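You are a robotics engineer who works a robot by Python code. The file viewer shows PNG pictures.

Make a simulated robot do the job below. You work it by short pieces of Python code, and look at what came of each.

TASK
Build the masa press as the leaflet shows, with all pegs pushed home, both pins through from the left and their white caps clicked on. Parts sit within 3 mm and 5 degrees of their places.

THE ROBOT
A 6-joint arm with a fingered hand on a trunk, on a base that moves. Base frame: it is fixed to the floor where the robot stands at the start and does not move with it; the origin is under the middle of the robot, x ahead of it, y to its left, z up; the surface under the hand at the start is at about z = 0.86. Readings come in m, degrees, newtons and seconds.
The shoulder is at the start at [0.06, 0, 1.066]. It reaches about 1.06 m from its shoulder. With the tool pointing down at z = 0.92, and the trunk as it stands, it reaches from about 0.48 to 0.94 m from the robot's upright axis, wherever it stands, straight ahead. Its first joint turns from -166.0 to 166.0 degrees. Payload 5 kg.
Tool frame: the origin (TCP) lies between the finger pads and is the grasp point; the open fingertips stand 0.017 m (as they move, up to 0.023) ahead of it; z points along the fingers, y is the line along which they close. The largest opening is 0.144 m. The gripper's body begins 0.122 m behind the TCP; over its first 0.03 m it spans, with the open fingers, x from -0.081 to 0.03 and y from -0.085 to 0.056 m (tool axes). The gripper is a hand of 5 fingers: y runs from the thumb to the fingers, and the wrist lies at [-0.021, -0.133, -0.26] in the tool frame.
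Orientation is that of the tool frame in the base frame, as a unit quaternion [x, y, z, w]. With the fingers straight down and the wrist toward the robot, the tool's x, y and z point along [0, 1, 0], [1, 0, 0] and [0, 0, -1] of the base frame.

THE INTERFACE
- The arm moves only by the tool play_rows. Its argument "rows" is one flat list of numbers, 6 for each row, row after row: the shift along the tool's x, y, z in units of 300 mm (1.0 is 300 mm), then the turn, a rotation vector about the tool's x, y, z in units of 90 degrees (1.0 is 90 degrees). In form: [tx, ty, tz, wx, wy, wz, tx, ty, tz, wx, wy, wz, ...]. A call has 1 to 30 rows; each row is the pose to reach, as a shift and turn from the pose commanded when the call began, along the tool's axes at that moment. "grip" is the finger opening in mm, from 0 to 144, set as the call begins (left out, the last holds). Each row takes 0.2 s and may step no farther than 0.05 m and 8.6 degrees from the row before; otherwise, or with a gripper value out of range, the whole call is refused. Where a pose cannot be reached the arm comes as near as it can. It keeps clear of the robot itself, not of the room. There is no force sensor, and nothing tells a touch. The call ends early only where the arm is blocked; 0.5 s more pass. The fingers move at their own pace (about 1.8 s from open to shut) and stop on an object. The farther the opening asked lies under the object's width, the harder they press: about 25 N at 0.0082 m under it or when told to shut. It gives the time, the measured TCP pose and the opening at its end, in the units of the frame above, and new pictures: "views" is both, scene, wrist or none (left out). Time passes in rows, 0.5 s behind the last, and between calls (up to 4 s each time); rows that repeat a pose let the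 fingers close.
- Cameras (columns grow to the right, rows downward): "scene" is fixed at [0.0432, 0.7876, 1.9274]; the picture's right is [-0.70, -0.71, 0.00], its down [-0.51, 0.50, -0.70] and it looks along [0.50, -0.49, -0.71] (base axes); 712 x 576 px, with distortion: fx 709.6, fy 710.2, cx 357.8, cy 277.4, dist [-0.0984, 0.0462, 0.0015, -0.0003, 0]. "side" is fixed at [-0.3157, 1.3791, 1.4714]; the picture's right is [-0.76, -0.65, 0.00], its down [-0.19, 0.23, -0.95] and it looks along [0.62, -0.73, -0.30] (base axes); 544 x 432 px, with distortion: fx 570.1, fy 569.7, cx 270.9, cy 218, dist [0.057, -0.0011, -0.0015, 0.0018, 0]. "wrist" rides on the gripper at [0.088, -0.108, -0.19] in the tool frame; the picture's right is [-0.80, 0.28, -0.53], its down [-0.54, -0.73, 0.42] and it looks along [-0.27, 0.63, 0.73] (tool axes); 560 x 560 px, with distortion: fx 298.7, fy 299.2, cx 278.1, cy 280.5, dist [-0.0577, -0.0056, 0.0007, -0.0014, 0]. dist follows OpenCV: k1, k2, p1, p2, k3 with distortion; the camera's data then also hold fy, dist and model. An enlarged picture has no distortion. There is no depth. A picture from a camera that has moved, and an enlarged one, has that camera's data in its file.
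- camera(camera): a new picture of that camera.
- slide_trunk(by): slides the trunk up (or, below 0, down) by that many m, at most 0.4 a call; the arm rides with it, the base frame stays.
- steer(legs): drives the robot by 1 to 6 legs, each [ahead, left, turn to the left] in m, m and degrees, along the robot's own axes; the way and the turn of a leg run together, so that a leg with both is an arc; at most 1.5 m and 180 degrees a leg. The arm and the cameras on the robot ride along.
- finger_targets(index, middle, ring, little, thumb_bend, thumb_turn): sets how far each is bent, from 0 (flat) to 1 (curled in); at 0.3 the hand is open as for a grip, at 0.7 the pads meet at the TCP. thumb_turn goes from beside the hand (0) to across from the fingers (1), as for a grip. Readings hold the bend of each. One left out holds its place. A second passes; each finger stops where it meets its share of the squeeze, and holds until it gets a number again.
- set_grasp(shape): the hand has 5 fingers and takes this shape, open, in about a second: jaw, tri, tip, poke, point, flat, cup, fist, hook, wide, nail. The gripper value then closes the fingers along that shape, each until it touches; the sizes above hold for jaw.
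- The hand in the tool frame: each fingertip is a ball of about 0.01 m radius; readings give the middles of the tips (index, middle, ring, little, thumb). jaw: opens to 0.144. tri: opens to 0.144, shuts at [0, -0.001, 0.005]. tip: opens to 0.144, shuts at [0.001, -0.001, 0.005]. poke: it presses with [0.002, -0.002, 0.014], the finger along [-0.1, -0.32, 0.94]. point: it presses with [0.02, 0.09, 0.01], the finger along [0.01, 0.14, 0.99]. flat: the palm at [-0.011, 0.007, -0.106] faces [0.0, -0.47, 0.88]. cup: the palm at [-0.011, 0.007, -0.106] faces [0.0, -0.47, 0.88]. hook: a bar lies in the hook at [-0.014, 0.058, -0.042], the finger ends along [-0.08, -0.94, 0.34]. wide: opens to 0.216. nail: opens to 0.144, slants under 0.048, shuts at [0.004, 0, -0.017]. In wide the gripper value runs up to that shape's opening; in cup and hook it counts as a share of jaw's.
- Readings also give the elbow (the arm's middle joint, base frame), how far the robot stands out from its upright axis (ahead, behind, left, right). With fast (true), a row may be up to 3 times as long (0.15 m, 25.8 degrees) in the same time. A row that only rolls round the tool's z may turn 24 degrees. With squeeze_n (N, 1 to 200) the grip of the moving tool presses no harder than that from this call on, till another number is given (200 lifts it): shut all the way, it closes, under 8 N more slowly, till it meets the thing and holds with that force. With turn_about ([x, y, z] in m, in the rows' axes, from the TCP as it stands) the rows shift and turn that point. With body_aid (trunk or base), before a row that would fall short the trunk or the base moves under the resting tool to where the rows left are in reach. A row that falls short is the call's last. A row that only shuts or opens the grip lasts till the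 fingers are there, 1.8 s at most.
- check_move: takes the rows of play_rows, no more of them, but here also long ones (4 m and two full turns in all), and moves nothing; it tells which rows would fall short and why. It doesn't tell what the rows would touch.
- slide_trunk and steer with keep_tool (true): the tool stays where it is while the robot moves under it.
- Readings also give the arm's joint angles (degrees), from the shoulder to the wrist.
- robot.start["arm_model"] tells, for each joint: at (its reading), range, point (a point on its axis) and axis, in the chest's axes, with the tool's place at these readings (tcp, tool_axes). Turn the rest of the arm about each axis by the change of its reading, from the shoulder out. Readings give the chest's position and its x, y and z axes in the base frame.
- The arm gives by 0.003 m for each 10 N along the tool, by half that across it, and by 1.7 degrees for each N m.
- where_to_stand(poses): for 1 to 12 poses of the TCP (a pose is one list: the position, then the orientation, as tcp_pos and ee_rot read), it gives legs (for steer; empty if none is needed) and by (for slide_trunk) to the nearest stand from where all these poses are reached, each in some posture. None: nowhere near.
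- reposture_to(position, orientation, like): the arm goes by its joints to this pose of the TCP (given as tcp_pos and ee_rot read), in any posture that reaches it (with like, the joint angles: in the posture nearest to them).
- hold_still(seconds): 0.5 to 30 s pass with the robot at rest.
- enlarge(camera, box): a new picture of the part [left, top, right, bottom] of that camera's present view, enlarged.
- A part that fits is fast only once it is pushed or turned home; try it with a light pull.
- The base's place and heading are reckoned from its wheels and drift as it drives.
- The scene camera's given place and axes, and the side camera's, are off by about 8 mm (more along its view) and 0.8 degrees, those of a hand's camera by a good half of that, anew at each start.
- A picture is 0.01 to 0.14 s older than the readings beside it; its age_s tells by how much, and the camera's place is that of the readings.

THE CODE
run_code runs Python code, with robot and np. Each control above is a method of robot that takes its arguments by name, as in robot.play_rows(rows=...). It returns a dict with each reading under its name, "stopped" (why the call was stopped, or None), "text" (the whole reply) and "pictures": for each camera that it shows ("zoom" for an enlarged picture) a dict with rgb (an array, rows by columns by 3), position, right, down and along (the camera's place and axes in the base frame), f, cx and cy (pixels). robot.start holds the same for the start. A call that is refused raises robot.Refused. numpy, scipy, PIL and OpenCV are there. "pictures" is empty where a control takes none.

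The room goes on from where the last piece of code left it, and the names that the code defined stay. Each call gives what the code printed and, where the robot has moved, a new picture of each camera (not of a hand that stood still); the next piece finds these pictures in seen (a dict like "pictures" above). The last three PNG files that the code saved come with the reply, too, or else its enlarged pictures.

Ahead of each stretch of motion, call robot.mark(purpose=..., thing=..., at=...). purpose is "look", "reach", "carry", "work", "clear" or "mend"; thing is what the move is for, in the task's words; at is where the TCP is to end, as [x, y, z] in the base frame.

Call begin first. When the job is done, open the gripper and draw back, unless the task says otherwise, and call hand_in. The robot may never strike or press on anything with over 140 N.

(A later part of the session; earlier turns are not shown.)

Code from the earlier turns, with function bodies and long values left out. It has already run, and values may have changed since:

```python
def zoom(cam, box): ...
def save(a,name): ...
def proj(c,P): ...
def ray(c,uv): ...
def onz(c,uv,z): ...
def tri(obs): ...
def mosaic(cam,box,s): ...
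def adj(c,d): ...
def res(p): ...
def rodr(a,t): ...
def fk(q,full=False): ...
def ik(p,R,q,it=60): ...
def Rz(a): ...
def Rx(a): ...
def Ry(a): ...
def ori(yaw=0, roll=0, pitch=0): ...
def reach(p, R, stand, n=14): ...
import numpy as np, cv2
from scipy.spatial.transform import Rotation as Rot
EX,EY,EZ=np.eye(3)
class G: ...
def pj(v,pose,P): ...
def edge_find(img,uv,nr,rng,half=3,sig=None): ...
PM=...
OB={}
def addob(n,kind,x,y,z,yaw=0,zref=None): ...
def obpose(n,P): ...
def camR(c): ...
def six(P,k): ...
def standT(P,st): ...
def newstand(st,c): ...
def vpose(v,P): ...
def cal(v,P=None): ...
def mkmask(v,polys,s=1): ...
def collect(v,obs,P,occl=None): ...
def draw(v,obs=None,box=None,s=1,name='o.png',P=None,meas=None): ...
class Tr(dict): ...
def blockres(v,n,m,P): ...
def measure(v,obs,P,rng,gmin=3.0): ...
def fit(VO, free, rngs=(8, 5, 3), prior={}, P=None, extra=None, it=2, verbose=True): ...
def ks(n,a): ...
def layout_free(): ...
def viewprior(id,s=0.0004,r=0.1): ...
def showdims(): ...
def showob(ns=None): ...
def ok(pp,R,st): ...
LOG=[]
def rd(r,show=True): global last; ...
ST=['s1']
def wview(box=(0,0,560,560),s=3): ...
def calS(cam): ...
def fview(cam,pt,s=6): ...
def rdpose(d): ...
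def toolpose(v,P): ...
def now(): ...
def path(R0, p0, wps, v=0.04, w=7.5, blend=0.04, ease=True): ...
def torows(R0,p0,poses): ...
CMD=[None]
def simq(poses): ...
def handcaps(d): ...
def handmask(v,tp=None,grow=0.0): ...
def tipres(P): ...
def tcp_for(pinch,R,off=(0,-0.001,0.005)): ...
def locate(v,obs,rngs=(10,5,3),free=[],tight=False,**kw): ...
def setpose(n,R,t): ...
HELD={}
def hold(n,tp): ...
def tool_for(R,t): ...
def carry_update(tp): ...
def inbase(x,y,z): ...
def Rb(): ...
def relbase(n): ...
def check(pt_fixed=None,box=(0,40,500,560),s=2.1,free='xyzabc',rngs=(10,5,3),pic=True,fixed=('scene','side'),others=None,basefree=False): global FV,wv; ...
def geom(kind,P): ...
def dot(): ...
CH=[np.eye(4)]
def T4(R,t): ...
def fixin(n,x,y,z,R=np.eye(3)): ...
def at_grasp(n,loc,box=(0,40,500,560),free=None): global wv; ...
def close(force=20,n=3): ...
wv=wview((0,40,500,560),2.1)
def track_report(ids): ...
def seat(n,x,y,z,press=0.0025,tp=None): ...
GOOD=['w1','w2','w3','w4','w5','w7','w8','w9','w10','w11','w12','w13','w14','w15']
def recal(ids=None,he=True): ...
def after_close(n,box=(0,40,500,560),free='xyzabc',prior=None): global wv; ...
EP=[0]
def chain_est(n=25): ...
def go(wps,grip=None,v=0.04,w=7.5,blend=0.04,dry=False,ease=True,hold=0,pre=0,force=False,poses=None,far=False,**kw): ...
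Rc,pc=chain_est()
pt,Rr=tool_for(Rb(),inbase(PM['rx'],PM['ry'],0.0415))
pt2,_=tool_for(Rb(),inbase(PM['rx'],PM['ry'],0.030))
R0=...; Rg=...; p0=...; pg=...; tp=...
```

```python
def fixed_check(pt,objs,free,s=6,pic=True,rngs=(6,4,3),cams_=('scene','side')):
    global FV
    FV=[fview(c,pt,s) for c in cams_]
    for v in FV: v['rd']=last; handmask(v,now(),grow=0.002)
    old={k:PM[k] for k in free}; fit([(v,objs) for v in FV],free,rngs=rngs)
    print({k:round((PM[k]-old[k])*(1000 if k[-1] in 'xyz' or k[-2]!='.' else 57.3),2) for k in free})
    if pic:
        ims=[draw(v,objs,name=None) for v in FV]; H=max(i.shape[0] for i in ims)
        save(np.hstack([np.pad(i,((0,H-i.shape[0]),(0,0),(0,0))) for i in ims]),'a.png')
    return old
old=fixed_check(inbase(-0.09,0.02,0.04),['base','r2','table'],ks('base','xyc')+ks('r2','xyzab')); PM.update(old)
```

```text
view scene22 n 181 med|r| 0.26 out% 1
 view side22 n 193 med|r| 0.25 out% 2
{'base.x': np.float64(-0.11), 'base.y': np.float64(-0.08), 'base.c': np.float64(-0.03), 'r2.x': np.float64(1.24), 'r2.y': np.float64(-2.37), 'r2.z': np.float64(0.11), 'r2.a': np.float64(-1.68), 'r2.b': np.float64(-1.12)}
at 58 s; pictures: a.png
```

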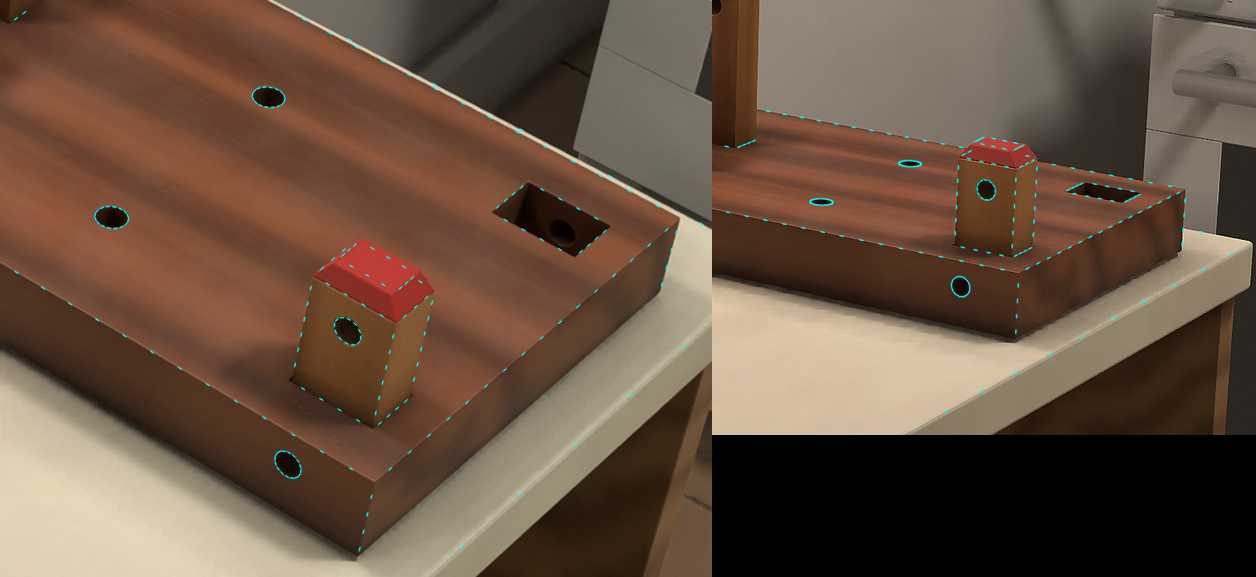

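```python
CMD[0]=tp
go([(pg+[0,0,0.018],Rg),(pg,Rg)],v=0.012,blend=0.005,grip=52)
close(20,2); tp=after_close('r1'); R0,p0=tp
pt,Rr=tool_for(Rb(),inbase(PM['rx'],-PM['ry'],PM['bH']+0.007))
robot.mark(purpose='carry',thing='second red post',at=list(pt-[0,0,0.037]))
go([(p0+[0,0,0.05],R0),((0.72,-0.08,1.045),ori(18)),((0.63,-0.30,1.045),ori(4)),(pt+[0,0,0.05],Rr),(pt,Rr)],v=0.047,blend=0.03,far=True)
tp=check(); GOOD.append(wv['id'])
```

```text
rows 4 end q [  2.  23.  98.  28.  38. -71.] maxerr 0.0mm minsv 0.076 maxdq 1 elbow max 98 min 96
t 59.7 tcp [0.8074, 0.0987, 0.9371] [0.481, 0.877, 0.0, 0.001] w 0.0528 q [1.8, 22.9, 0.0, 98.1, 28.6, 38.2, -72.0] chest [0.1002, 0.0245, 1.0661]  
 meas-aim mm [-0.6 -0.6 -2. ] deg [-0.1  -0.11  0.14] | meas-chain [ 0.5 -0.9 -2. ] [-0.07  0.    0.14]
rows 2 end q [  2.  23.  98.  28.  38. -71.] maxerr 0.0mm minsv 0.076 maxdq 1 elbow max 98 min 98
t 61.6 tcp [0.8075, 0.0988, 0.9371] [0.481, 0.876, 0.0, 0.001] w 0.0329 q [1.8, 22.9, 0.0, 98.1, 28.7, 38.1, -72.0] chest [0.1002, 0.0245, 1.066]  
 meas-aim mm [-0.5 -0.5 -2. ] deg [-0.1  -0.11  0.09] | meas-chain [ 0.6 -0.8 -1.9] [-0.07  0.    0.08]
 tips [0.0001, 0.0272, 0.0044] [0.0004, -0.024, 0.0042]
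w21 he_t [ 0.0863 -0.1075 -0.1902] he_R diff [-0.011   0.0934  0.0675]
 view w21 n 443 med|r| 0.25 out% 2
 vis-read mm [-0.1 -0.4  0.9] deg [-0.08 -0.01 -0.01] sd [np.float64(0.04), np.float64(0.04), np.float64(0.07)]
 view w21 n 48 med|r| 0.35 out% 0
 moved mm [ 1.  0. -0.] deg [-0.36  0.81 -0.15]
held r1 t [0.0002 0.0019 0.0729] axes [[-0.004, 1.0, 0.015], [1.0, 0.004, -0.006], [-0.006, 0.015, -1.0]]
rows 15 end q [ 52.  15. 103.  30.  53. -96.] maxerr 0.0mm minsv 0.079 maxdq 5 elbow max 106 min 96
t 65.1 tcp [0.6085, -0.3571, 0.9723] [0.696, 0.718, 0.005, 0.006] w 0.032 q [52.4, 16.0, 0.0, 102.9, 29.8, 53.3, -95.6] chest [0.0988, 0.0252, 1.0641]  
 meas-aim mm [ 0.8 -1.4 -2.6] deg [ 0.21 -0.02 -0.1 ] | meas-chain [ 0.8 -1.4 -2.4] [ 0.2  -0.02 -0.09]
w22 he_t [ 0.0875 -0.107  -0.1897] he_R diff [0.0238 0.0714 0.0106]
 view w22 n 288 med|r| 0.45 out% 2
 vis-read mm [ 0.7 -1.3 -0.4] deg [0.14 0.09 0.01] sd [np.float64(0.05), np.float64(0.05), np.float64(0.13)]
 view w22 n 44 med|r| 0.35 out% 0
 view scene25 n 63 med|r| 0.5 out% 8
 view side25 n 63 med|r| 0.46 out% 14
 part moved in hand mm [-0.  -0.1  0.3] deg [ 0.02 -0.11  0.08]
held r1 t [0.0001 0.0019 0.0726] axes [[-0.002, 1.0, 0.013], [1.0, 0.002, -0.006], [-0.006, 0.013, -1.0]]
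 in base frame mm [-118.7  -67.5   44.8] z-axis [-0.0007 -0.0065  1.    ] x-axis [ 1.     -0.0001  0.0007]
at 65 s; pictures: scene, wrist, side, dot.png, a.png
```

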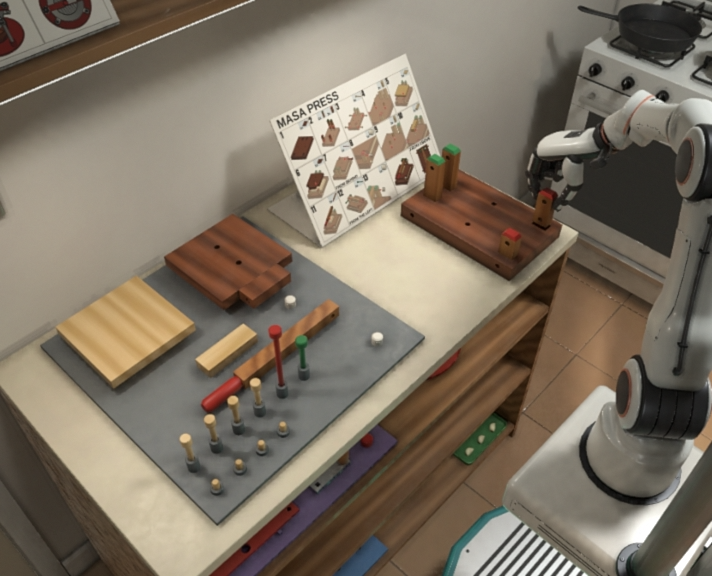

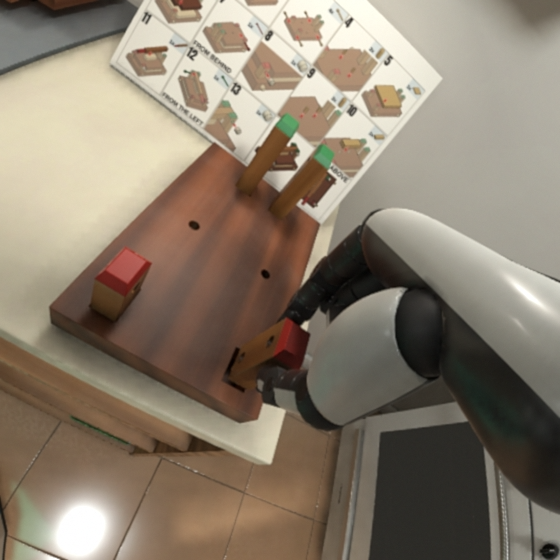

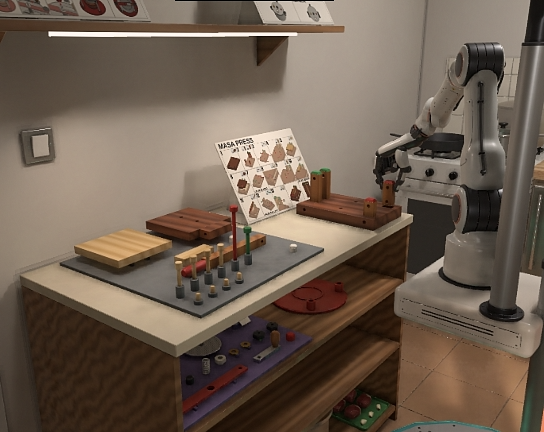

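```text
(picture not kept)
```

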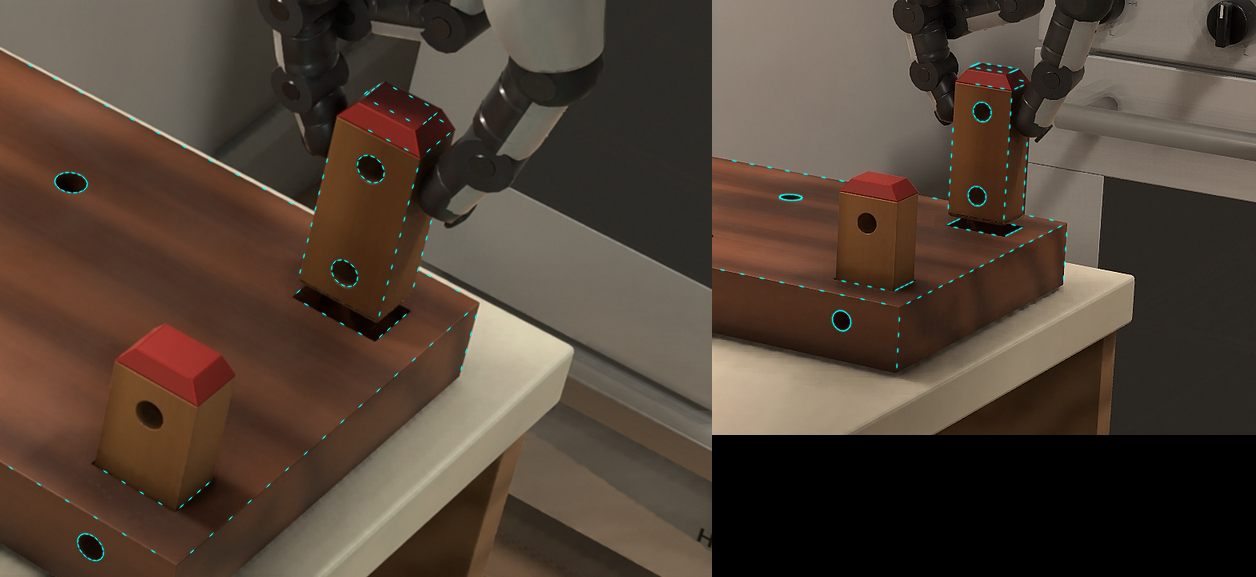

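```python
_geom2=geom
def geom(kind,P):
    g=G()
    if kind=='rpost':
        H=P['rH'];a,b=P['rpoX']/2,P['rpoY']/2; g.box([-a,-b,0],[a,b,H],n=(4,3,10),skip=('z-',)); ix_,iy=P['rcIx'],P['rcIy']
        g.rect([0,0,H+P['rcH']],a-ix_,b-iy,3); g.boxes.append((np.array([-a+ix_,-b+iy,H-0.002]),np.array([a-ix_,b-iy,H+P['rcH']])))
        for s in (1,-1):
            for z in (P['h0'],P['rh1']): g.hole([0,s*b,z],s*EY,P['por'])
        return g
    if kind=='base':
        L,W,H=P['bL']/2,P['bW']/2,P['bH']; g.box([-L,-W,0],[L,W,H],n=(24,16,4),skip=('z-',))
        for s in (1,-1):
            g.rect([P['rx'],s*P['ry'],H],P['rpkx']/2,P['rpky']/2); g.rect([P['gx'],s*P['gy'],H],P['pkx']/2,P['pky']/2)
            g.hole([0,s*P['dy'],H],EZ,P['dr'],16)
            for x in (P['rx'],P['gx']): g.hole([x,s*W,P['sz']],s*EY,P['sr'],16)
        return g
    return _geom2(kind,P)
PM.update(rpoX=0.0355,rpoY=0.022,rcIx=0.0055,rcIy=0.0045,rcH=0.008,rpkx=0.037,rpky=0.0235)
fit([(v,['r1','r2','base','g1','g2','leaf']) for v in [wv]+FV],['rpoX','rpoY','rcIx','rcIy','rcH','rpkx','rpky','rH','rh1','ry']+ks('r1','xyzabc')+ks('r2','xyab')+ks(wv['id'],'xyzabc'),rngs=(5,4,3,2))
print({k:round(PM[k]*1000,1) for k in ['rpoX','rpoY','rcIx','rcIy','rcH','rpkx','rpky','rH','rh1','ry']})
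for n in('r1','r2'): R3,t3=relbase(n); print(n,t3*1000,R3[:,2],R3[:,0])
tp=toolpose(wv,PM); hold('r1',tp)
save(np.hstack([draw(FV[0],['r1','r2','base'],name=None)[:435],draw(FV[1],['r1','r2','base'],name=None)[:435]]),'a.png')
```

```text
view w22 n 315 med|r| 0.32 out% 0
 view scene25 n 200 med|r| 0.32 out% 2
 view side25 n 207 med|r| 0.31 out% 1
{'rpoX': np.float64(35.7), 'rpoY': np.float64(23.5), 'rcIx': np.float64(6.0), 'rcIy': np.float64(3.1), 'rcH': np.float64(7.8), 'rpkx': np.float64(37.4), 'rpky': np.float64(25.6), 'rH': np.float64(80.7), 'rh1': np.float64(65.7), 'ry': np.float64(65.2)}
r1 [-118.913   -67.2873   44.8975] [ 0.003  -0.0052  1.    ] [ 1.      0.0033 -0.003 ]
r2 [-120.4634   64.9886   10.    ] [0.0026 0.     1.    ] [ 1.      0.     -0.0026]
held r1 t [0.0003 0.0017 0.0725] axes [[0.002, 1.0, 0.017], [1.0, -0.001, -0.007], [-0.007, 0.017, -1.0]]
at 65 s; pictures: a.png
```

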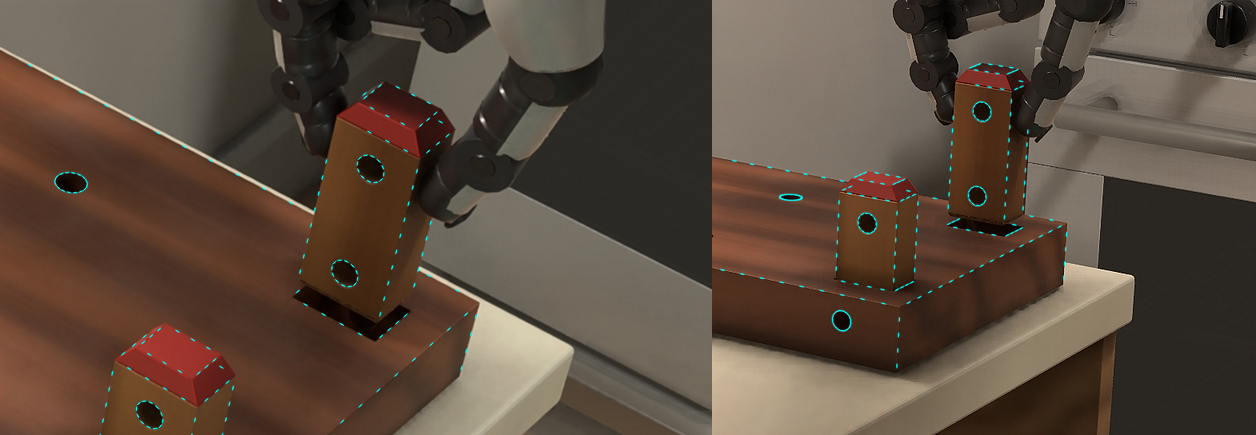

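```python
_geom3=geom
def geom(kind,P):
    if kind=='gpost':
        g=G(); H=P['gH'];a,b=P['rpoX']/2,P['rpoY']/2; g.box([-a,-b,0],[a,b,H],n=(4,3,10),skip=('z-',)); ix_,iy=P['rcIx'],P['rcIy']
        g.rect([0,0,H+P['rcH']],a-ix_,b-iy,3); g.boxes.append((np.array([-a+ix_,-b+iy,H-0.002]),np.array([a-ix_,b-iy,H+P['rcH']])))
        for s in (1,-1):
            for z in (P['h0'],P['gh1']): g.hole([0,s*b,z],s*EY,P['por'])
        return g
    return _geom3(kind,P)
fixin('r2',-0.1201,0.065,0.010)
CMD[0]=tp
pt,Rr=tool_for(Rb(),inbase(PM['rx'],-0.0651,0.0425)); pt2,_=tool_for(Rb(),inbase(PM['rx'],-0.0651,0.030))
go(None,poses=[(pt+[0,0,0.001],Rr),(pt,Rr),(pt*0.7+pt2*0.3,Rr),(pt*0.35+pt2*0.65,Rr),(pt2,Rr)])
tp=check(pic=False); GOOD.append(wv['id'])
if relbase('r1')[1][2]<0.034:
    seat('r1',PM['rx'],-0.0651,0.010,tp=tp); tp=check(); GOOD.append(wv['id'])
```

```text
rows 5 end q [ 52.  17. 104.  32.  51. -97.] maxerr 0.0mm minsv 0.098 maxdq 1 elbow max 104 min 103
t 66.5 tcp [0.6068, -0.3545, 0.9579] [0.695, 0.718, 0.006, 0.01] w 0.032 q [52.5, 16.1, 0.0, 105.1, 32.6, 51.1, -97.9] chest [0.0989, 0.0253, 1.0641]  
 meas-aim mm [-0.9  1.1  0.9] deg [ 0.02 -0.32  0.29] | meas-chain [ 0.5 -1.3 -1.7] [ 0.24 -0.23  0.17]
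w23 he_t [ 0.0877 -0.1087 -0.1894] he_R diff [0.0759 0.0998 0.1421]
 view w23 n 299 med|r| 0.47 out% 2
 vis-read mm [-0.4 -0.9  0.3] deg [-0.02  0.07 -0.05] sd [np.float64(0.05), np.float64(0.04), np.float64(0.13)]
 view w23 n 47 med|r| 0.33 out% 0
 view scene26 n 60 med|r| 0.35 out% 2
 view side26 n 61 med|r| 0.31 out% 0
 part moved in hand mm [ 0.8 -0.3 -0.1] deg [-0.15 -0.54  0.71]
held r1 t [-0.0001  0.0025  0.0726] axes [[0.014, 1.0, 0.008], [1.0, -0.014, -0.004], [-0.004, 0.008, -1.0]]
 in base frame mm [-120.3  -65.2   31.1] z-axis [-0.0138  0.0028  0.9999] x-axis [0.9998 0.0165 0.0138]
rows 5 end q [  52.   18.  106.   35.   49. -100.] maxerr 0.0mm minsv 0.094 maxdq 1 elbow max 106 min 105
t 67.8 tcp [0.6067, -0.3541, 0.9371] [0.696, 0.718, 0.006, 0.011] w 0.0321 q [52.4, 17.7, 0.0, 106.1, 35.4, 48.8, -100.0] chest [0.0987, 0.0254, 1.0642]  
 meas-aim mm [-0.9  1.4  2.5] deg [-0.06 -0.15 -0.03] | meas-chain [-0.8 -0.6  1.1] [ 0.16 -0.3   0.08]
w24 he_t [ 0.0866 -0.1073 -0.189 ] he_R diff [0.1574 0.0538 0.1032]
 view w24 n 278 med|r| 0.47 out% 2
 vis-read mm [ 0.3 -1.4  0.1] deg [-0.11  0.19 -0.04] sd [np.float64(0.05), np.float64(0.05), np.float64(0.14)]
 view w24 n 29 med|r| 0.27 out% 0
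 view scene27 n 42 med|r| 0.24 out% 0
 view side27 n 42 med|r| 0.41 out% 2
 part moved in hand mm [-0.6  0.1  0. ] deg [0.26 0.67 0.4 ]
held r1 t [-0.      0.0019  0.0725] axes [[0.021, 1.0, 0.019], [1.0, -0.021, -0.01], [-0.009, 0.019, -1.0]]
 in base frame mm [-120.4  -65.5   10.1] z-axis [-0.0014  0.0008  1.    ] x-axis [0.9998 0.0222 0.0014]
at 68 s; pictures: scene, wrist, side, a.png
```

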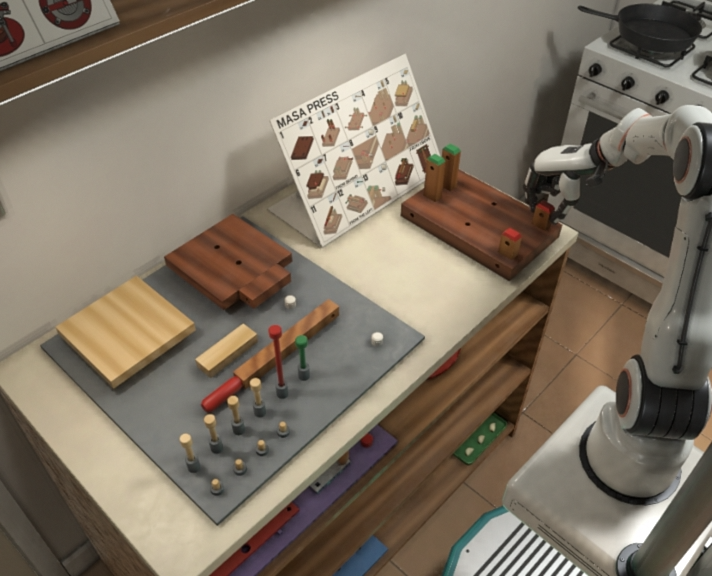

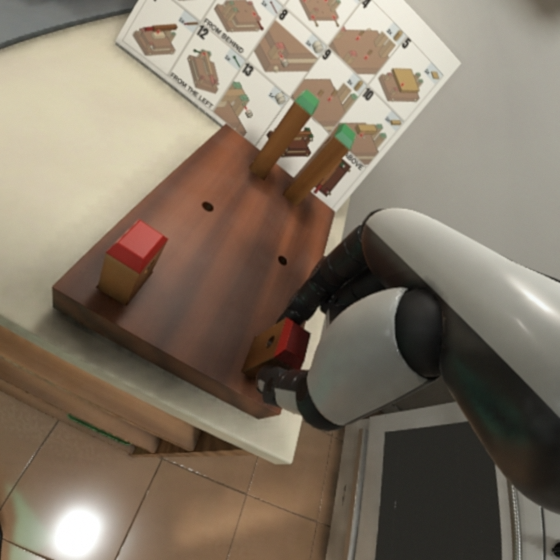

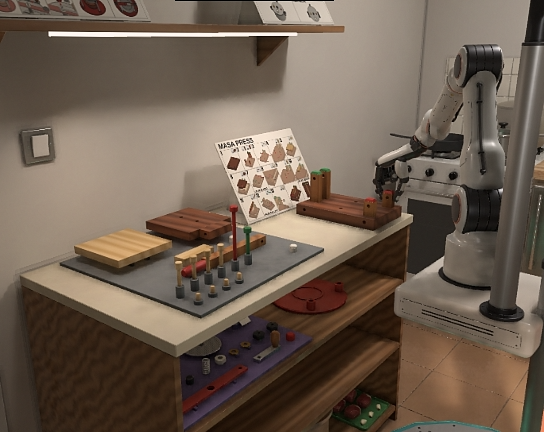

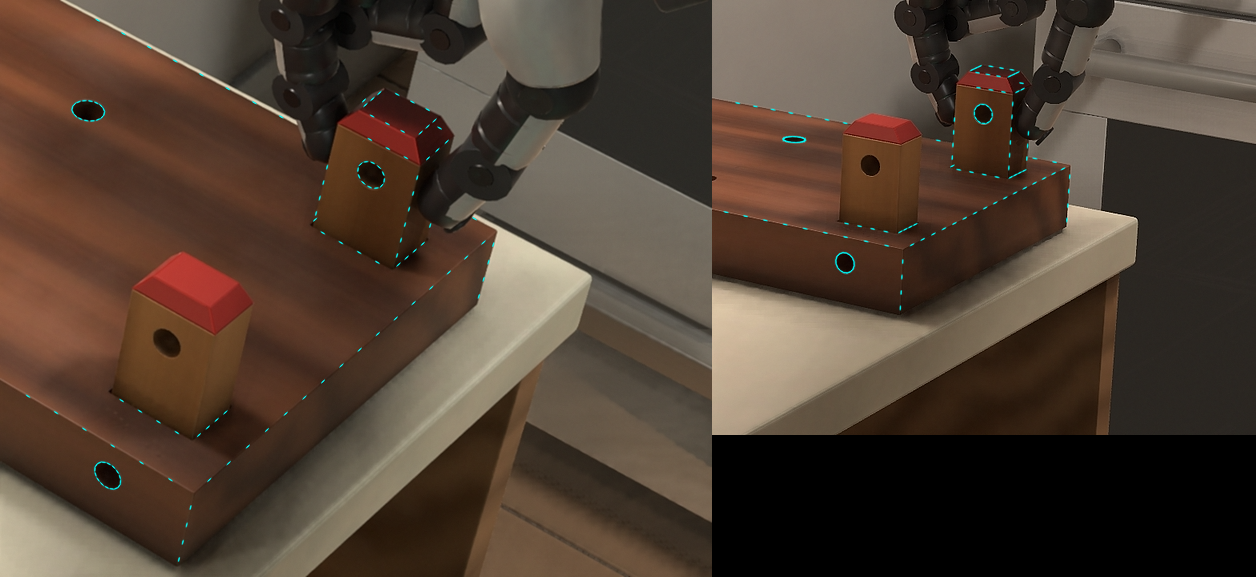

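```python
fixin('r1',-0.1201,-0.0651,0.010)
def tips_for(w,shape='tip'):
    h=w/2+0.0105
    if shape=='tip': return [[0,h,0.006],[-0.0134,-0.0052,-0.067],[-0.0344,-0.0096,-0.0795],[-0.0517,-0.0126,-0.0879],[0,-h,0.004]]
def hand_spheres(ft):
    ft=np.array(ft); Sx=[]
    def cap(a,b,r1,r2,name,n=5):
        for t in np.linspace(0,1,n): Sx.append((*(np.array(a)*(1-t)+np.array(b)*t),r1*(1-t)+r2*t,name))
    th=ft[4]; mcp=np.array([0.004,-0.042+0.22*th[1],-0.065]); ip=th*0.62+mcp*0.38+[0.003,-0.002,0]
    cap(th+[0,0,0.002],ip,0.0102,0.013,'thumbtip',4); cap(ip,mcp,0.013,0.016,'thumb'); cap(mcp,[0.005,-0.038,-0.115],0.016,0.024,'thumb')
    for i,x in enumerate((0.0107,-0.014,-0.038,-0.06)):
        m=np.array([x,0.049,-0.104]); t=ft[i]; nm=['index','middle','ring','little'][i]
        if t[2]<-0.045 and t[1]<0.02:
            dz=[0,0,-0.005,-0.02][i]; pip=np.array([x,0.05,-0.034+dz]); dip=np.array([(x+t[0])/2,0.006,-0.037+dz*1.5]); cap(m,pip,0.012,0.013,nm);cap(pip,dip,0.013,0.012,nm);cap(dip,t,0.012,0.01,nm,3)
        else:
            pip=np.array([x*0.8+t[0]*0.2,0.04+0.34*t[1],-0.041+min(0,t[2])]); cap(m,pip,0.013,0.014,nm); cap(pip,t+[0,0,0.001],0.013,0.0102,nm+'tip',6)
    for x in (0.008,-0.024,-0.058): cap([x,0.04,-0.112],[x*0.5-0.01,-0.075,-0.185],0.022,0.026,'palm',6)
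    cap([-0.02,-0.08,-0.19],[-0.021,-0.133,-0.26],0.042,0.06,'wrist',4); cap([0.09,-0.112,-0.196],[0.04,-0.125,-0.22],0.02,0.012,'camera',4)
    return np.array([s[:4] for s in Sx],float),[s[4] for s in Sx]
def sdf(g,Pl):
    d=np.full(len(Pl),9.)
    for lo,hi in g.boxes:
        q=np.maximum(lo-Pl,Pl-hi); d=np.minimum(d,np.linalg.norm(np.maximum(q,0),axis=1)+np.minimum(q.max(1),0))
    for a,b,r in g.scyl:
        L=np.linalg.norm(b-a);ax=(b-a)/L;u=(Pl-a)@ax;rr=np.linalg.norm(Pl-a-u[:,None]*ax,axis=1);q=np.stack([rr-r,np.maximum(-u,u-L)],1); d=np.minimum(d,np.linalg.norm(np.maximum(q,0),axis=1)+np.minimum(q.max(1),0))
    return d
def part_spheres(n):
    g=geom(OB[n]['kind'],PM); o=[]
    for a,b,r in g.scyl:
        for t in np.linspace(0,1,max(2,int(np.linalg.norm(b-a)/0.008))): o.append((*(a+(b-a)*t),r))
    for a,b,n1,n2,k in g.lines:
        for t in np.linspace(0,1,8): o.append((*(a+(b-a)*t),0))
    return np.array(o)
def clear(poses,ft=None,skip=(),held=False,lim=0.02,dense=3):
    Sx,nm=hand_spheres(ft if ft is not None else last['fingertips']); nm=list(nm); skip=set(skip)
    if held:
        ps=part_spheres(HELD['n']); ps[:,:3]=ps[:,:3]@HELD['R'].T+HELD['t']; Sx=np.vstack([Sx,ps]); nm+=['PART']*len(ps); skip.add(HELD['n'])
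    PP=[]
    for i,(pp,R) in enumerate(poses):
        X=Sx[:,:3]@R.T+pp
        if i: PP+=[(PP[-1][0]*(1-t)+X*t,i) for t in np.arange(1,dense)/dense]
        PP.append((X,i))
    W=np.vstack([x for x,i in PP]); rr=np.tile(Sx[:,3],len(PP)); out=[]
    for n in list(OB)+['wall']:
        if n in skip: continue
        if n=='wall': d=1.15-W[:,0]-rr
        else: R,t=obpose(n,PM); d=sdf(geom(OB[n]['kind'],PM),(W-t)@R)-rr
        k=d.argmin()
        if d[k]<lim: out.append((round(d[k]*1000,1),n,nm[k%len(Sx)],PP[k//len(Sx)][1]))
    return [(float(a),b,c,d) for a,b,c,d in sorted(out)]
ST_A=(0.1,0.025,0,1.065)
for n in ('peg1','peg2','peg3','peg4'):
    t=obpose(n,PM)[1]
    for yaw in (-50,-70,-90):
        Rg=ori(yaw,40); pg=tcp_for(t-[0,0,0.007],Rg,(0,0,0.005)); print(n,yaw,reach(pg,Rg,ST_A),clear([(pg,Rg)],tips_for(0.032),skip=[n],lim=0.012))
for x in (PM['rx'],PM['gx']):
    for pit in (0,10,20):
        Ri=Rb()@Ry(pit)@ori(0,-50)
        for y in (0.19,0.11):
            pi_=tcp_for(inbase(x,y,PM['sz']),Ri,(0,0,0.005)); print(round(x,2),pit,y,reach(pi_,Ri,ST_A),clear([(pi_,Ri)],tips_for(0.018),lim=0.025))
```

```text
peg1 -50 (array([-61.,  33.,  92., -83.,  65., 147.]), np.float64(0.0), np.float64(0.099), np.float64(0.067)) [(2.0, 'peg2', 'middle', 0), (8.5, 'peg3', 'ring', 0)]
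peg1 -70 (array([-64.,  44.,  74., -81.,  91., 142.]), np.float64(0.0), np.float64(0.088), np.float64(0.071)) [(-0.8, 'peg2', 'indextip', 0)]
peg1 -90 (array([-64.,  61.,  44., -90., 122., 128.]), np.float64(0.0), np.float64(0.046), np.float64(0.046)) [(0.3, 'peg2', 'indextip', 0)]
peg2 -50 (array([-58.,  27., 102., -85.,  61., 151.]), np.float64(0.0), np.float64(0.099), np.float64(0.065)) [(2.1, 'peg3', 'middle', 0), (8.6, 'peg4', 'ring', 0)]
peg2 -70 (array([-61.,  37.,  85., -81.,  85., 147.]), np.float64(0.0), np.float64(0.1), np.float64(0.069)) [(-0.7, 'peg3', 'indextip', 0), (6.2, 'peg1', 'thumbtip', 0)]
peg2 -90 (array([-62.,  51.,  62., -84., 112., 138.]), np.float64(0.0), np.float64(0.071), np.float64(0.071)) [(0.3, 'peg1', 'thumbtip', 0), (0.4, 'peg3', 'indextip', 0)]
peg3 -50 (array([-55.,  21., 110., -87.,  57., 155.]), np.float64(0.0), np.float64(0.095), np.float64(0.062)) [(2.3, 'peg4', 'middle', 0), (11.3, 'rpin', 'index', 0)]
peg3 -70 (array([-59.,  31.,  95., -81.,  80., 151.]), np.float64(0.0), np.float64(0.108), np.float64(0.068)) [(-0.5, 'peg4', 'indextip', 0), (6.1, 'peg2', 'thumbtip', 0)]
peg3 -90 (array([-59.,  43.,  75., -81., 105., 145.]), np.float64(0.0), np.float64(0.087), np.float64(0.071)) [(0.3, 'peg2', 'thumbtip', 0), (0.4, 'peg4', 'indextip', 0)]
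peg4 -50 (array([-51.,  16., 117., -90.,  53., 158.]), np.float64(0.0), np.float64(0.09), np.float64(0.058)) [(-13.5, 'rpin', 'index', 0)]
peg4 -70 (array([-56.,  25., 104., -82.,  75., 154.]), np.float64(0.0), np.float64(0.112), np.float64(0.066)) [(-11.0, 'rpin', 'index', 0), (6.1, 'peg3', 'thumbtip', 0)]
peg4 -90 (array([-57.,  36.,  86., -80.,  98., 149.]), np.float64(0.0), np.float64(0.099), np.float64(0.07)) [(0.2, 'peg3', 'thumbtip', 0), (5.4, 'rpin', 'indextip', 0)]
-0.12 0 0.19 (array([ -11.,    7.,  145., -120.,   55.,   70.]), np.float64(0.0), np.float64(0.089), np.float64(0.064)) [(14.3, 'table', 'indextip', 0)]
-0.12 0 0.11 (array([   4.,    7.,  145., -134.,   47.,   77.]), np.float64(0.0), np.float64(0.076), np.float64(0.052)) [(-1.7, 'base', 'indextip', 0), (14.3, 'table', 'indextip', 0), (21.6, 'r2', 'indextip', 0)]
-0.12 10 0.19 (array([ -10.,    8.,  139., -104.,   50.,   51.]), np.float64(0.0), np.float64(0.087), np.float64(0.073)) [(10.9, 'table', 'indextip', 0)]
-0.12 10 0.11 (array([   3.,    8.,  139., -114.,   41.,   55.]), np.float64(0.0), np.float64(0.071), np.float64(0.061)) [(-1.7, 'base', 'indextip', 0), (10.9, 'table', 'indextip', 0), (21.5, 'r2', 'indextip', 0)]
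-0.12 20 0.19 (array([ -9.,  11., 132., -89.,  50.,  31.]), np.float64(0.0), np.float64(0.092), np.float64(0.083)) [(7.7, 'table', 'indextip', 0)]
-0.12 20 0.11 (array([  3.,  10., 133., -94.,  42.,  31.]), np.float64(0.0), np.float64(0.075), np.float64(0.072)) [(-1.7, 'base', 'indextip', 0), (7.7, 'table', 'indextip', 0), (21.5, 'r2', 'indextip', 0)]
0.12 0 0.19 (array([  -7.,   35.,  101., -105.,   49.,   50.]), np.float64(0.0), np.float64(0.081), np.float64(0.067)) [(14.3, 'table', 'indextip', 0)]
0.12 0 0.11 (array([   1.,   35.,  101., -110.,   42.,   53.]), np.float64(0.0), np.float64(0.071), np.float64(0.058)) [(-1.7, 'base', 'indextip', 0), (14.3, 'table', 'indextip', 0)]
0.12 10 0.19 (array([ -7.,  37.,  93., -88.,  50.,  26.]), np.float64(0.0), np.float64(0.083), np.float64(0.078)) [(10.9, 'table', 'indextip', 0)]
0.12 10 0.11 (array([  1.,  37.,  93., -90.,  43.,  26.]), np.float64(0.0), np.float64(0.072), np.float64(0.069)) [(-1.7, 'base', 'indextip', 0), (10.9, 'table', 'indextip', 0)]
0.12 20 0.19 (array([ -6.,  41.,  84., -75.,  56.,   4.]), np.float64(0.0), np.float64(0.089), np.float64(0.086)) [(7.7, 'table', 'indextip', 0)]
0.12 20 0.11 (array([  1.,  41.,  84., -75.,  49.,   2.]), np.float64(0.0), np.float64(0.082), np.float64(0.082)) [(-1.7, 'base', 'indextip', 0), (7.7, 'table', 'indextip', 0), (24.5, 'leaf', 'middle', 0)]
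at 68 s; pictures: none, as the robot has not moved
```

```python
t=obpose('peg2',PM)[1]
for roll in (30,34,38):
    for yaw in (-20,-30,-40,-50,-55):
        Rg=ori(yaw,roll); pg=tcp_for(t-[0,0,0.006],Rg,(0,0,0.005)); print(roll,yaw,reach(pg,Rg,ST_A)[0::2],clear([(pg,Rg)],tips_for(0.032),skip=['peg2'],lim=0.016))
for tilt in (52,56,60):
  for x in (PM['rx'],PM['gx']):
    Ri=Rb()@Ry(6)@ori(0,-tilt)
    for y in (0.195,0.112):
        pi_=tcp_for(inbase(x,y,PM['sz']),Ri,(0,0,0.005)); print(tilt,round(x,2),y,reach(pi_,Ri,ST_A)[0::2],clear([(pi_,Ri)],tips_for(0.018),lim=0.03))
```

```text
30 -20 (array([-48.,  20., 107., -72.,  31., 123.]), np.float64(0.056)) [(4.5, 'peg4', 'little', 0), (4.9, 'peg3', 'ring', 0), (8.8, 'rpin', 'palm', 0)]
30 -30 (array([-52.,  22., 104., -74.,  43., 127.]), np.float64(0.077)) [(3.4, 'peg4', 'little', 0), (5.1, 'peg3', 'ring', 0)]
30 -40 (array([-55.,  25.,  99., -74.,  55., 129.]), np.float64(0.093)) [(5.9, 'peg3', 'ring', 0), (6.8, 'peg4', 'little', 0)]
30 -50 (array([-57.,  29.,  93., -74.,  67., 131.]), np.float64(0.101)) [(8.5, 'peg3', 'indextip', 0), (13.0, 'peg4', 'ring', 0), (13.5, 'peg1', 'thumbtip', 0)]
30 -55 (array([-58.,  31.,  90., -74.,  73., 131.]), np.float64(0.101)) [(6.2, 'peg3', 'indextip', 0), (11.5, 'peg1', 'thumbtip', 0)]
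34 -20 (array([-48.,  19., 110., -81.,  27., 136.]), np.float64(0.048)) [(-1.1, 'peg4', 'little', 0), (1.4, 'peg3', 'ring', 0), (8.7, 'rpin', 'palm', 0)]
34 -30 (array([-52.,  21., 107., -80.,  40., 138.]), np.float64(0.07)) [(-2.4, 'peg4', 'little', 0), (1.8, 'peg3', 'ring', 0)]
34 -40 (array([-55.,  24., 103., -79.,  52., 138.]), np.float64(0.089)) [(2.9, 'peg4', 'little', 0), (3.6, 'peg3', 'ring', 0)]
34 -50 (array([-57.,  28.,  97., -78.,  64., 139.]), np.float64(0.101)) [(6.6, 'peg3', 'middle', 0), (10.9, 'peg4', 'ring', 0), (13.5, 'peg1', 'thumbtip', 0)]
34 -55 (array([-58.,  30.,  93., -77.,  70., 138.]), np.float64(0.103)) [(5.1, 'peg3', 'indextip', 0), (11.5, 'peg1', 'thumbtip', 0), (15.3, 'peg4', 'ring', 0)]
38 -20 (array([-47.,  18., 113., -94.,  25., 152.]), np.float64(0.042)) [(-6.2, 'peg4', 'little', 0), (-1.9, 'peg3', 'ring', 0), (5.9, 'rpin', 'palm', 0)]
38 -30 (array([-51.,  20., 111., -88.,  37., 149.]), np.float64(0.064)) [(-8.2, 'peg4', 'little', 0), (-1.0, 'peg3', 'ring', 0)]
38 -40 (array([-55.,  23., 106., -85.,  50., 148.]), np.float64(0.084)) [(0.1, 'peg4', 'little', 0), (1.9, 'peg3', 'ring', 0)]
38 -50 (array([-58.,  27., 100., -82.,  62., 147.]), np.float64(0.1)) [(4.3, 'peg3', 'middle', 0), (9.3, 'peg4', 'ring', 0), (13.4, 'peg1', 'thumbtip', 0)]
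38 -55 (array([-59.,  29.,  97., -81.,  68., 146.]), np.float64(0.104)) [(4.0, 'peg3', 'indextip', 0), (11.4, 'peg1', 'thumbtip', 0), (14.1, 'peg4', 'ring', 0)]
52 -0.12 0.195 (array([ -12.,    9.,  141., -111.,   54.,   59.]), np.float64(0.092)) [(12.3, 'table', 'indextip', 0)]
52 -0.12 0.112 (array([   2.,    8.,  142., -123.,   46.,   64.]), np.float64(0.077)) [(0.3, 'base', 'indextip', 0), (12.3, 'table', 'indextip', 0), (23.5, 'r2', 'indextip', 0)]
52 0.12 0.195 (array([ -8.,  37.,  96., -97.,  51.,  36.]), np.float64(0.085)) [(12.3, 'table', 'indextip', 0)]
52 0.12 0.112 (array([   1.,   36.,   97., -100.,   44.,   38.]), np.float64(0.074)) [(0.3, 'base', 'indextip', 0), (12.3, 'table', 'indextip', 0)]
56 -0.12 0.195 (array([ -15.,   11.,  141., -114.,   60.,   59.]), np.float64(0.1)) [(12.4, 'table', 'indextip', 0)]
56 -0.12 0.112 (array([  -0.,   10.,  142., -126.,   52.,   64.]), np.float64(0.085)) [(0.2, 'base', 'indextip', 0), (12.4, 'table', 'indextip', 0), (23.4, 'r2', 'indextip', 0)]
56 0.12 0.195 (array([  -9.,   38.,   96., -101.,   55.,   37.]), np.float64(0.09)) [(12.4, 'table', 'indextip', 0), (24.2, 'lever', 'camera', 0)]
56 0.12 0.112 (array([  -1.,   38.,   97., -106.,   48.,   39.]), np.float64(0.079)) [(0.2, 'base', 'indextip', 0), (12.4, 'table', 'indextip', 0)]
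60 -0.12 0.195 (array([ -16.,   14.,  141., -117.,   65.,   58.]), np.float64(0.107)) [(12.5, 'table', 'indextip', 0)]
60 -0.12 0.112 (array([  -2.,   13.,  143., -129.,   58.,   63.]), np.float64(0.093)) [(0.1, 'base', 'indextip', 0), (12.5, 'table', 'indextip', 0), (23.3, 'r2', 'indextip', 0)]
60 0.12 0.195 (array([ -10.,   40.,   96., -106.,   59.,   37.]), np.float64(0.095)) [(12.5, 'table', 'indextip', 0), (12.8, 'lever', 'camera', 0), (29.7, 'mat', 'camera', 0)]
60 0.12 0.112 (array([  -2.,   39.,   98., -111.,   52.,   40.]), np.float64(0.085)) [(0.1, 'base', 'indextip', 0), (12.5, 'table', 'indextip', 0)]
at 68 s; pictures: none, as the robot has not moved
```

```python
t=obpose('peg2',PM)[1]; Rg=ori(-50,33); pg=tcp_for(t-[0,0,0.0065],Rg,(0,0,0.005)); R0,p0=CMD[0]
wps=[(p0+[0,0,0.08],R0),((0.63,-0.1,1.07),ori(-8,10)),((0.63,0.25,1.10),ori(-32,25)),((0.645,0.45,1.085),ori(-47,32)),(pg+[0,0,0.08],Rg),(pg+[0,0,0.035],Rg)]
ps=go(wps,pre=2,v=0.047,blend=0.035,dry=True,far=True); print(clear(ps[3:],tips_for(0.05)))
robot.mark(purpose='reach',thing='peg',at=list(pg))
go(wps,grip=50,pre=2,v=0.047,blend=0.035)
tp=at_grasp('peg2',[0,0,-0.0065]); GOOD.append(wv['id']); recal(); draw(wv,s=0.7,name='a.png')
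```

```text
rows 26 end q [-57.  26.  94. -75.  67. 131.] maxerr 0.0mm minsv 0.058 maxdq 20 elbow max 129 min 93
[]
rows 26 end q [-57.  26.  94. -75.  67. 131.] maxerr 0.0mm minsv 0.058 maxdq 20 elbow max 129 min 93
t 74.3 tcp [0.6691, 0.4985, 0.9886] [0.901, 0.329, 0.266, -0.099] w 0.0514 q [-57.2, 25.1, 0.0, 95.0, -74.9, 66.7, 131.8] chest [0.0984, 0.027, 1.0658]  
 meas-aim mm [-1.6 -1.1 -1.5] deg [ 0.09  0.14 -0.02] | meas-chain [-1.6 -0.8 -1.4] [ 0.08  0.13 -0.02]
w25 he_t [ 0.0886 -0.1086 -0.1891] he_R diff [ 0.0546  0.1533 -0.0343]
 view w25 n 483 med|r| 0.29 out% 2
 vis-read mm [-1.1  1.1 -0.4] deg [ 0.05  0.13 -0.  ] sd [np.float64(0.05), np.float64(0.04), np.float64(0.1)]
peg2 point in tool mm [-16.3   1.9  33.9] tips [-0.0003, 0.0364, 0.0059] [-0.0001, -0.0355, 0.0032]
he [ 4.9 -2.5 -0.4] [-0.39  0.65 -0.41] rms mm [0.75 0.73 0.44] deg [0.07 0.09 0.06]
s1 [-0.2  0.9  0.9] [-0.04 -0.01 -0.15]
at 74 s; pictures: scene, wrist, side, dot.png, a.png
```

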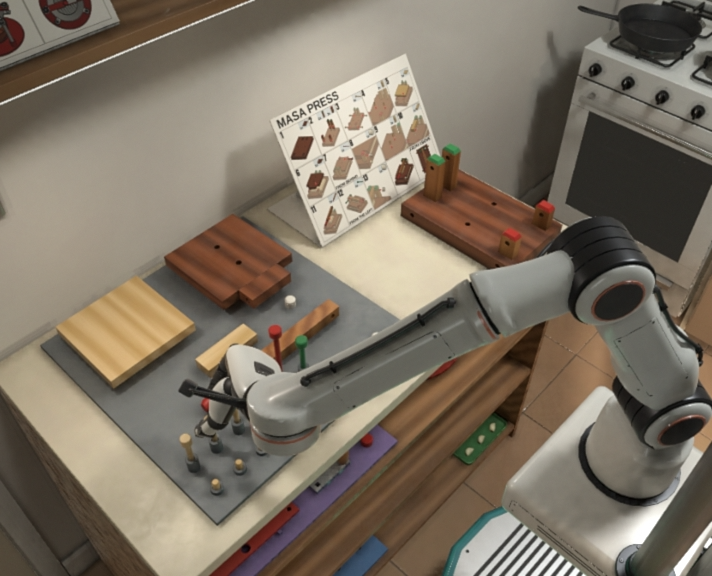

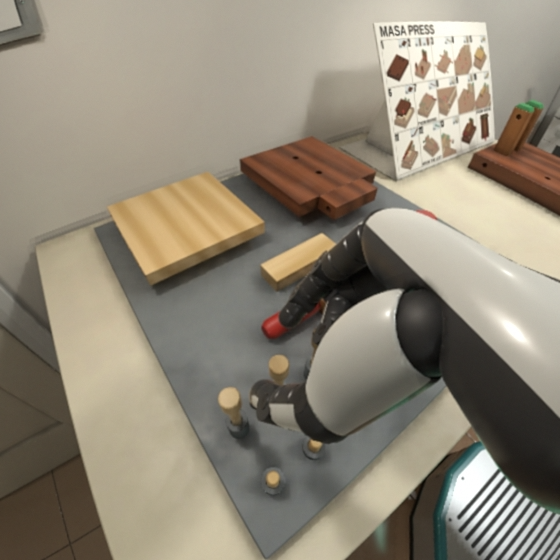

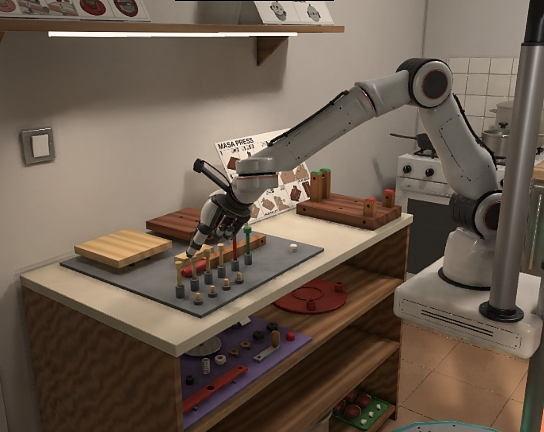

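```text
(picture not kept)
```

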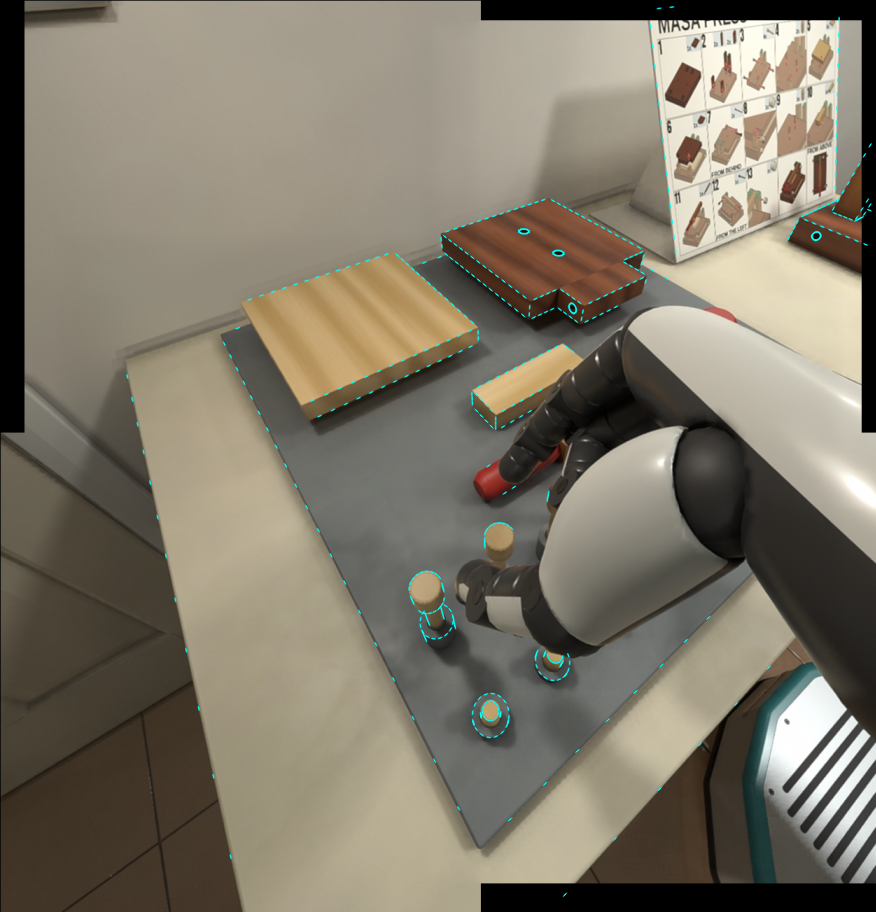

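```python
CMD[0]=toolpose(wv,PM)
go([(pg+[0,0,0.02],Rg),(pg,Rg)],v=0.012,blend=0.005,grip=32)
tp=at_grasp('peg2',[0,0,-0.0065]); GOOD.append(wv['id'])
def trio(pt,wbox=(220,285,340,405),name='a.png'):
    a=fview('scene',pt)['rgb'][70:505,140:575]; b=fview('side',pt)['rgb'][:,55:490]; c=cv2.resize(zoom('wrist',wbox)['rgb'],(435,435),interpolation=cv2.INTER_AREA)
    H=min(a.shape[0],b.shape[0],435); save(np.hstack([a[:H],b[:H],c[:H]]),name)
trio(pg)
```

```text
rows 5 end q [-57.  28.  96. -77.  64. 137.] maxerr 0.0mm minsv 0.101 maxdq 1 elbow max 96 min 95
t 75.8 tcp [0.6733, 0.4998, 0.9546] [0.901, 0.33, 0.266, -0.096] w 0.0316 q [-57.1, 28.0, 0.0, 96.2, -76.9, 64.4, 136.6] chest [0.0985, 0.0271, 1.0658]  
 meas-aim mm [2.2 0.6 0.7] deg [-0.25  0.02  0.03] | meas-chain [ 0.1  0.2 -0.8] [-0.14  0.23 -0.01]
w26 he_t [ 0.0852 -0.1087 -0.1886] he_R diff [-0.0123  0.2116 -0.108 ]
 view w26 n 501 med|r| 0.35 out% 2
 vis-read mm [-2.2 -0.7 -0.4] deg [-0.05 -0.07  0.02] sd [np.float64(0.04), np.float64(0.03), np.float64(0.07)]
peg2 point in tool mm [-0.1 -0.   5.2] tips [0.0011, 0.0228, 0.0045] [0.0008, -0.0254, 0.0036]
at 76 s; pictures: scene, wrist, side, dot.png, a.png
```

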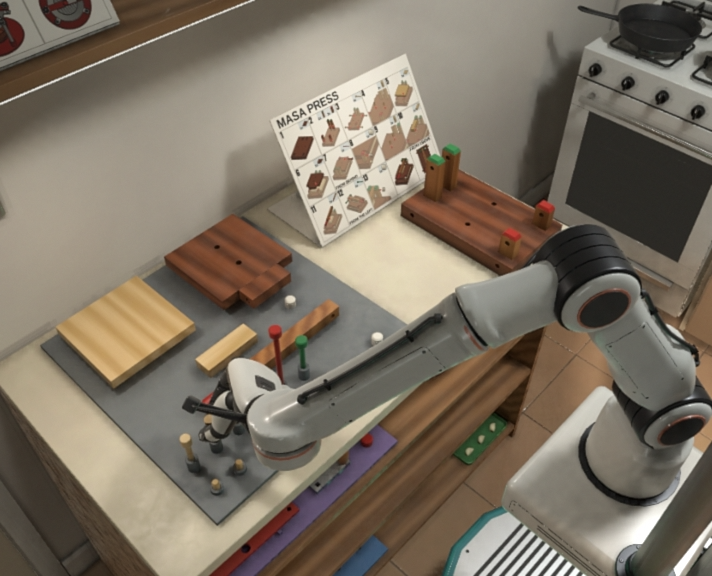

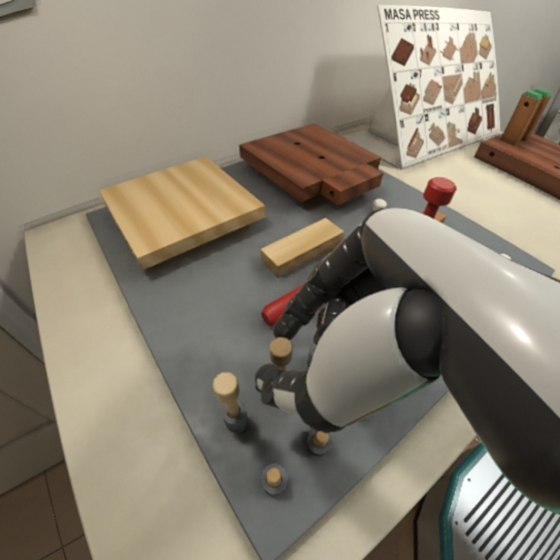

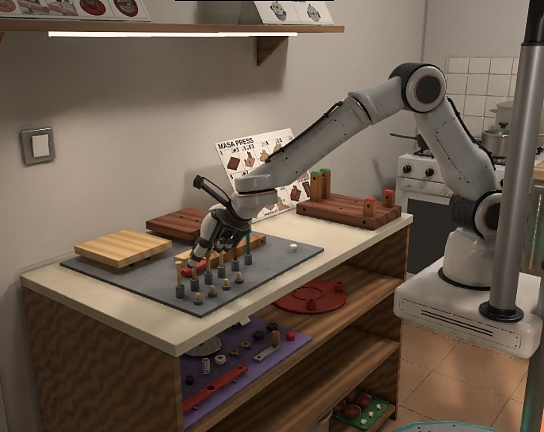

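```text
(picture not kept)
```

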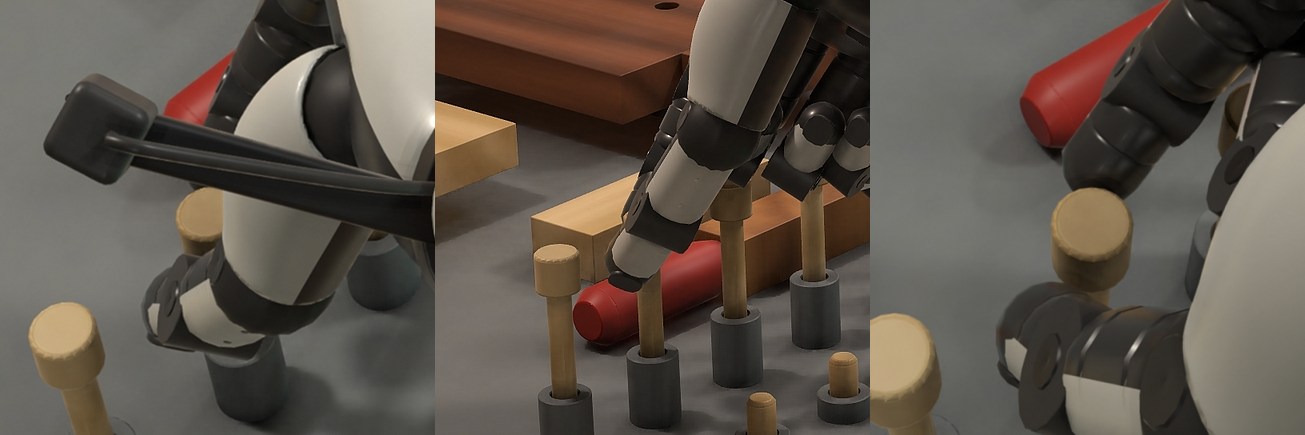

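```python
CMD[0]=tp; close(20,2)
wv=wview((0,40,500,560),2.1); tp=locate(wv,[k for k in OB if k!='peg2']); GOOD.append(wv['id']); hold('peg2',tp); trio(pg)
```

```text
rows 2 end q [-57.  28.  96. -77.  64. 137.] maxerr 0.0mm minsv 0.101 maxdq 0 elbow max 96 min 96
t 77.5 tcp [0.6733, 0.4998, 0.9547] [0.901, 0.33, 0.266, -0.096] w 0.0123 q [-57.1, 28.0, 0.0, 96.2, -76.8, 64.5, 136.5] chest [0.0985, 0.0271, 1.0658]  
 meas-aim mm [2.2 0.7 0.5] deg [ 0.05  0.07 -0.02] | meas-chain [ 0.1  0.  -0.6] [-0.13  0.22 -0.01]
 tips [0.0013, 0.0166, 0.0059] [0.0002, -0.016, 0.0041]
w27 he_t [ 0.0853 -0.1086 -0.1886] he_R diff [-0.0111  0.1902 -0.0816]
 view w27 n 499 med|r| 0.37 out% 3
 vis-read mm [-2.3 -0.7 -0.4] deg [-0.06 -0.04  0.  ] sd [np.float64(0.04), np.float64(0.03), np.float64(0.08)]
held peg2 t [ 0.0034 -0.     -0.0001] axes [[0.642, 0.643, 0.417], [0.542, -0.766, 0.346], [0.542, 0.004, -0.84]]
at 77 s; pictures: scene, wrist, side, a.png
```

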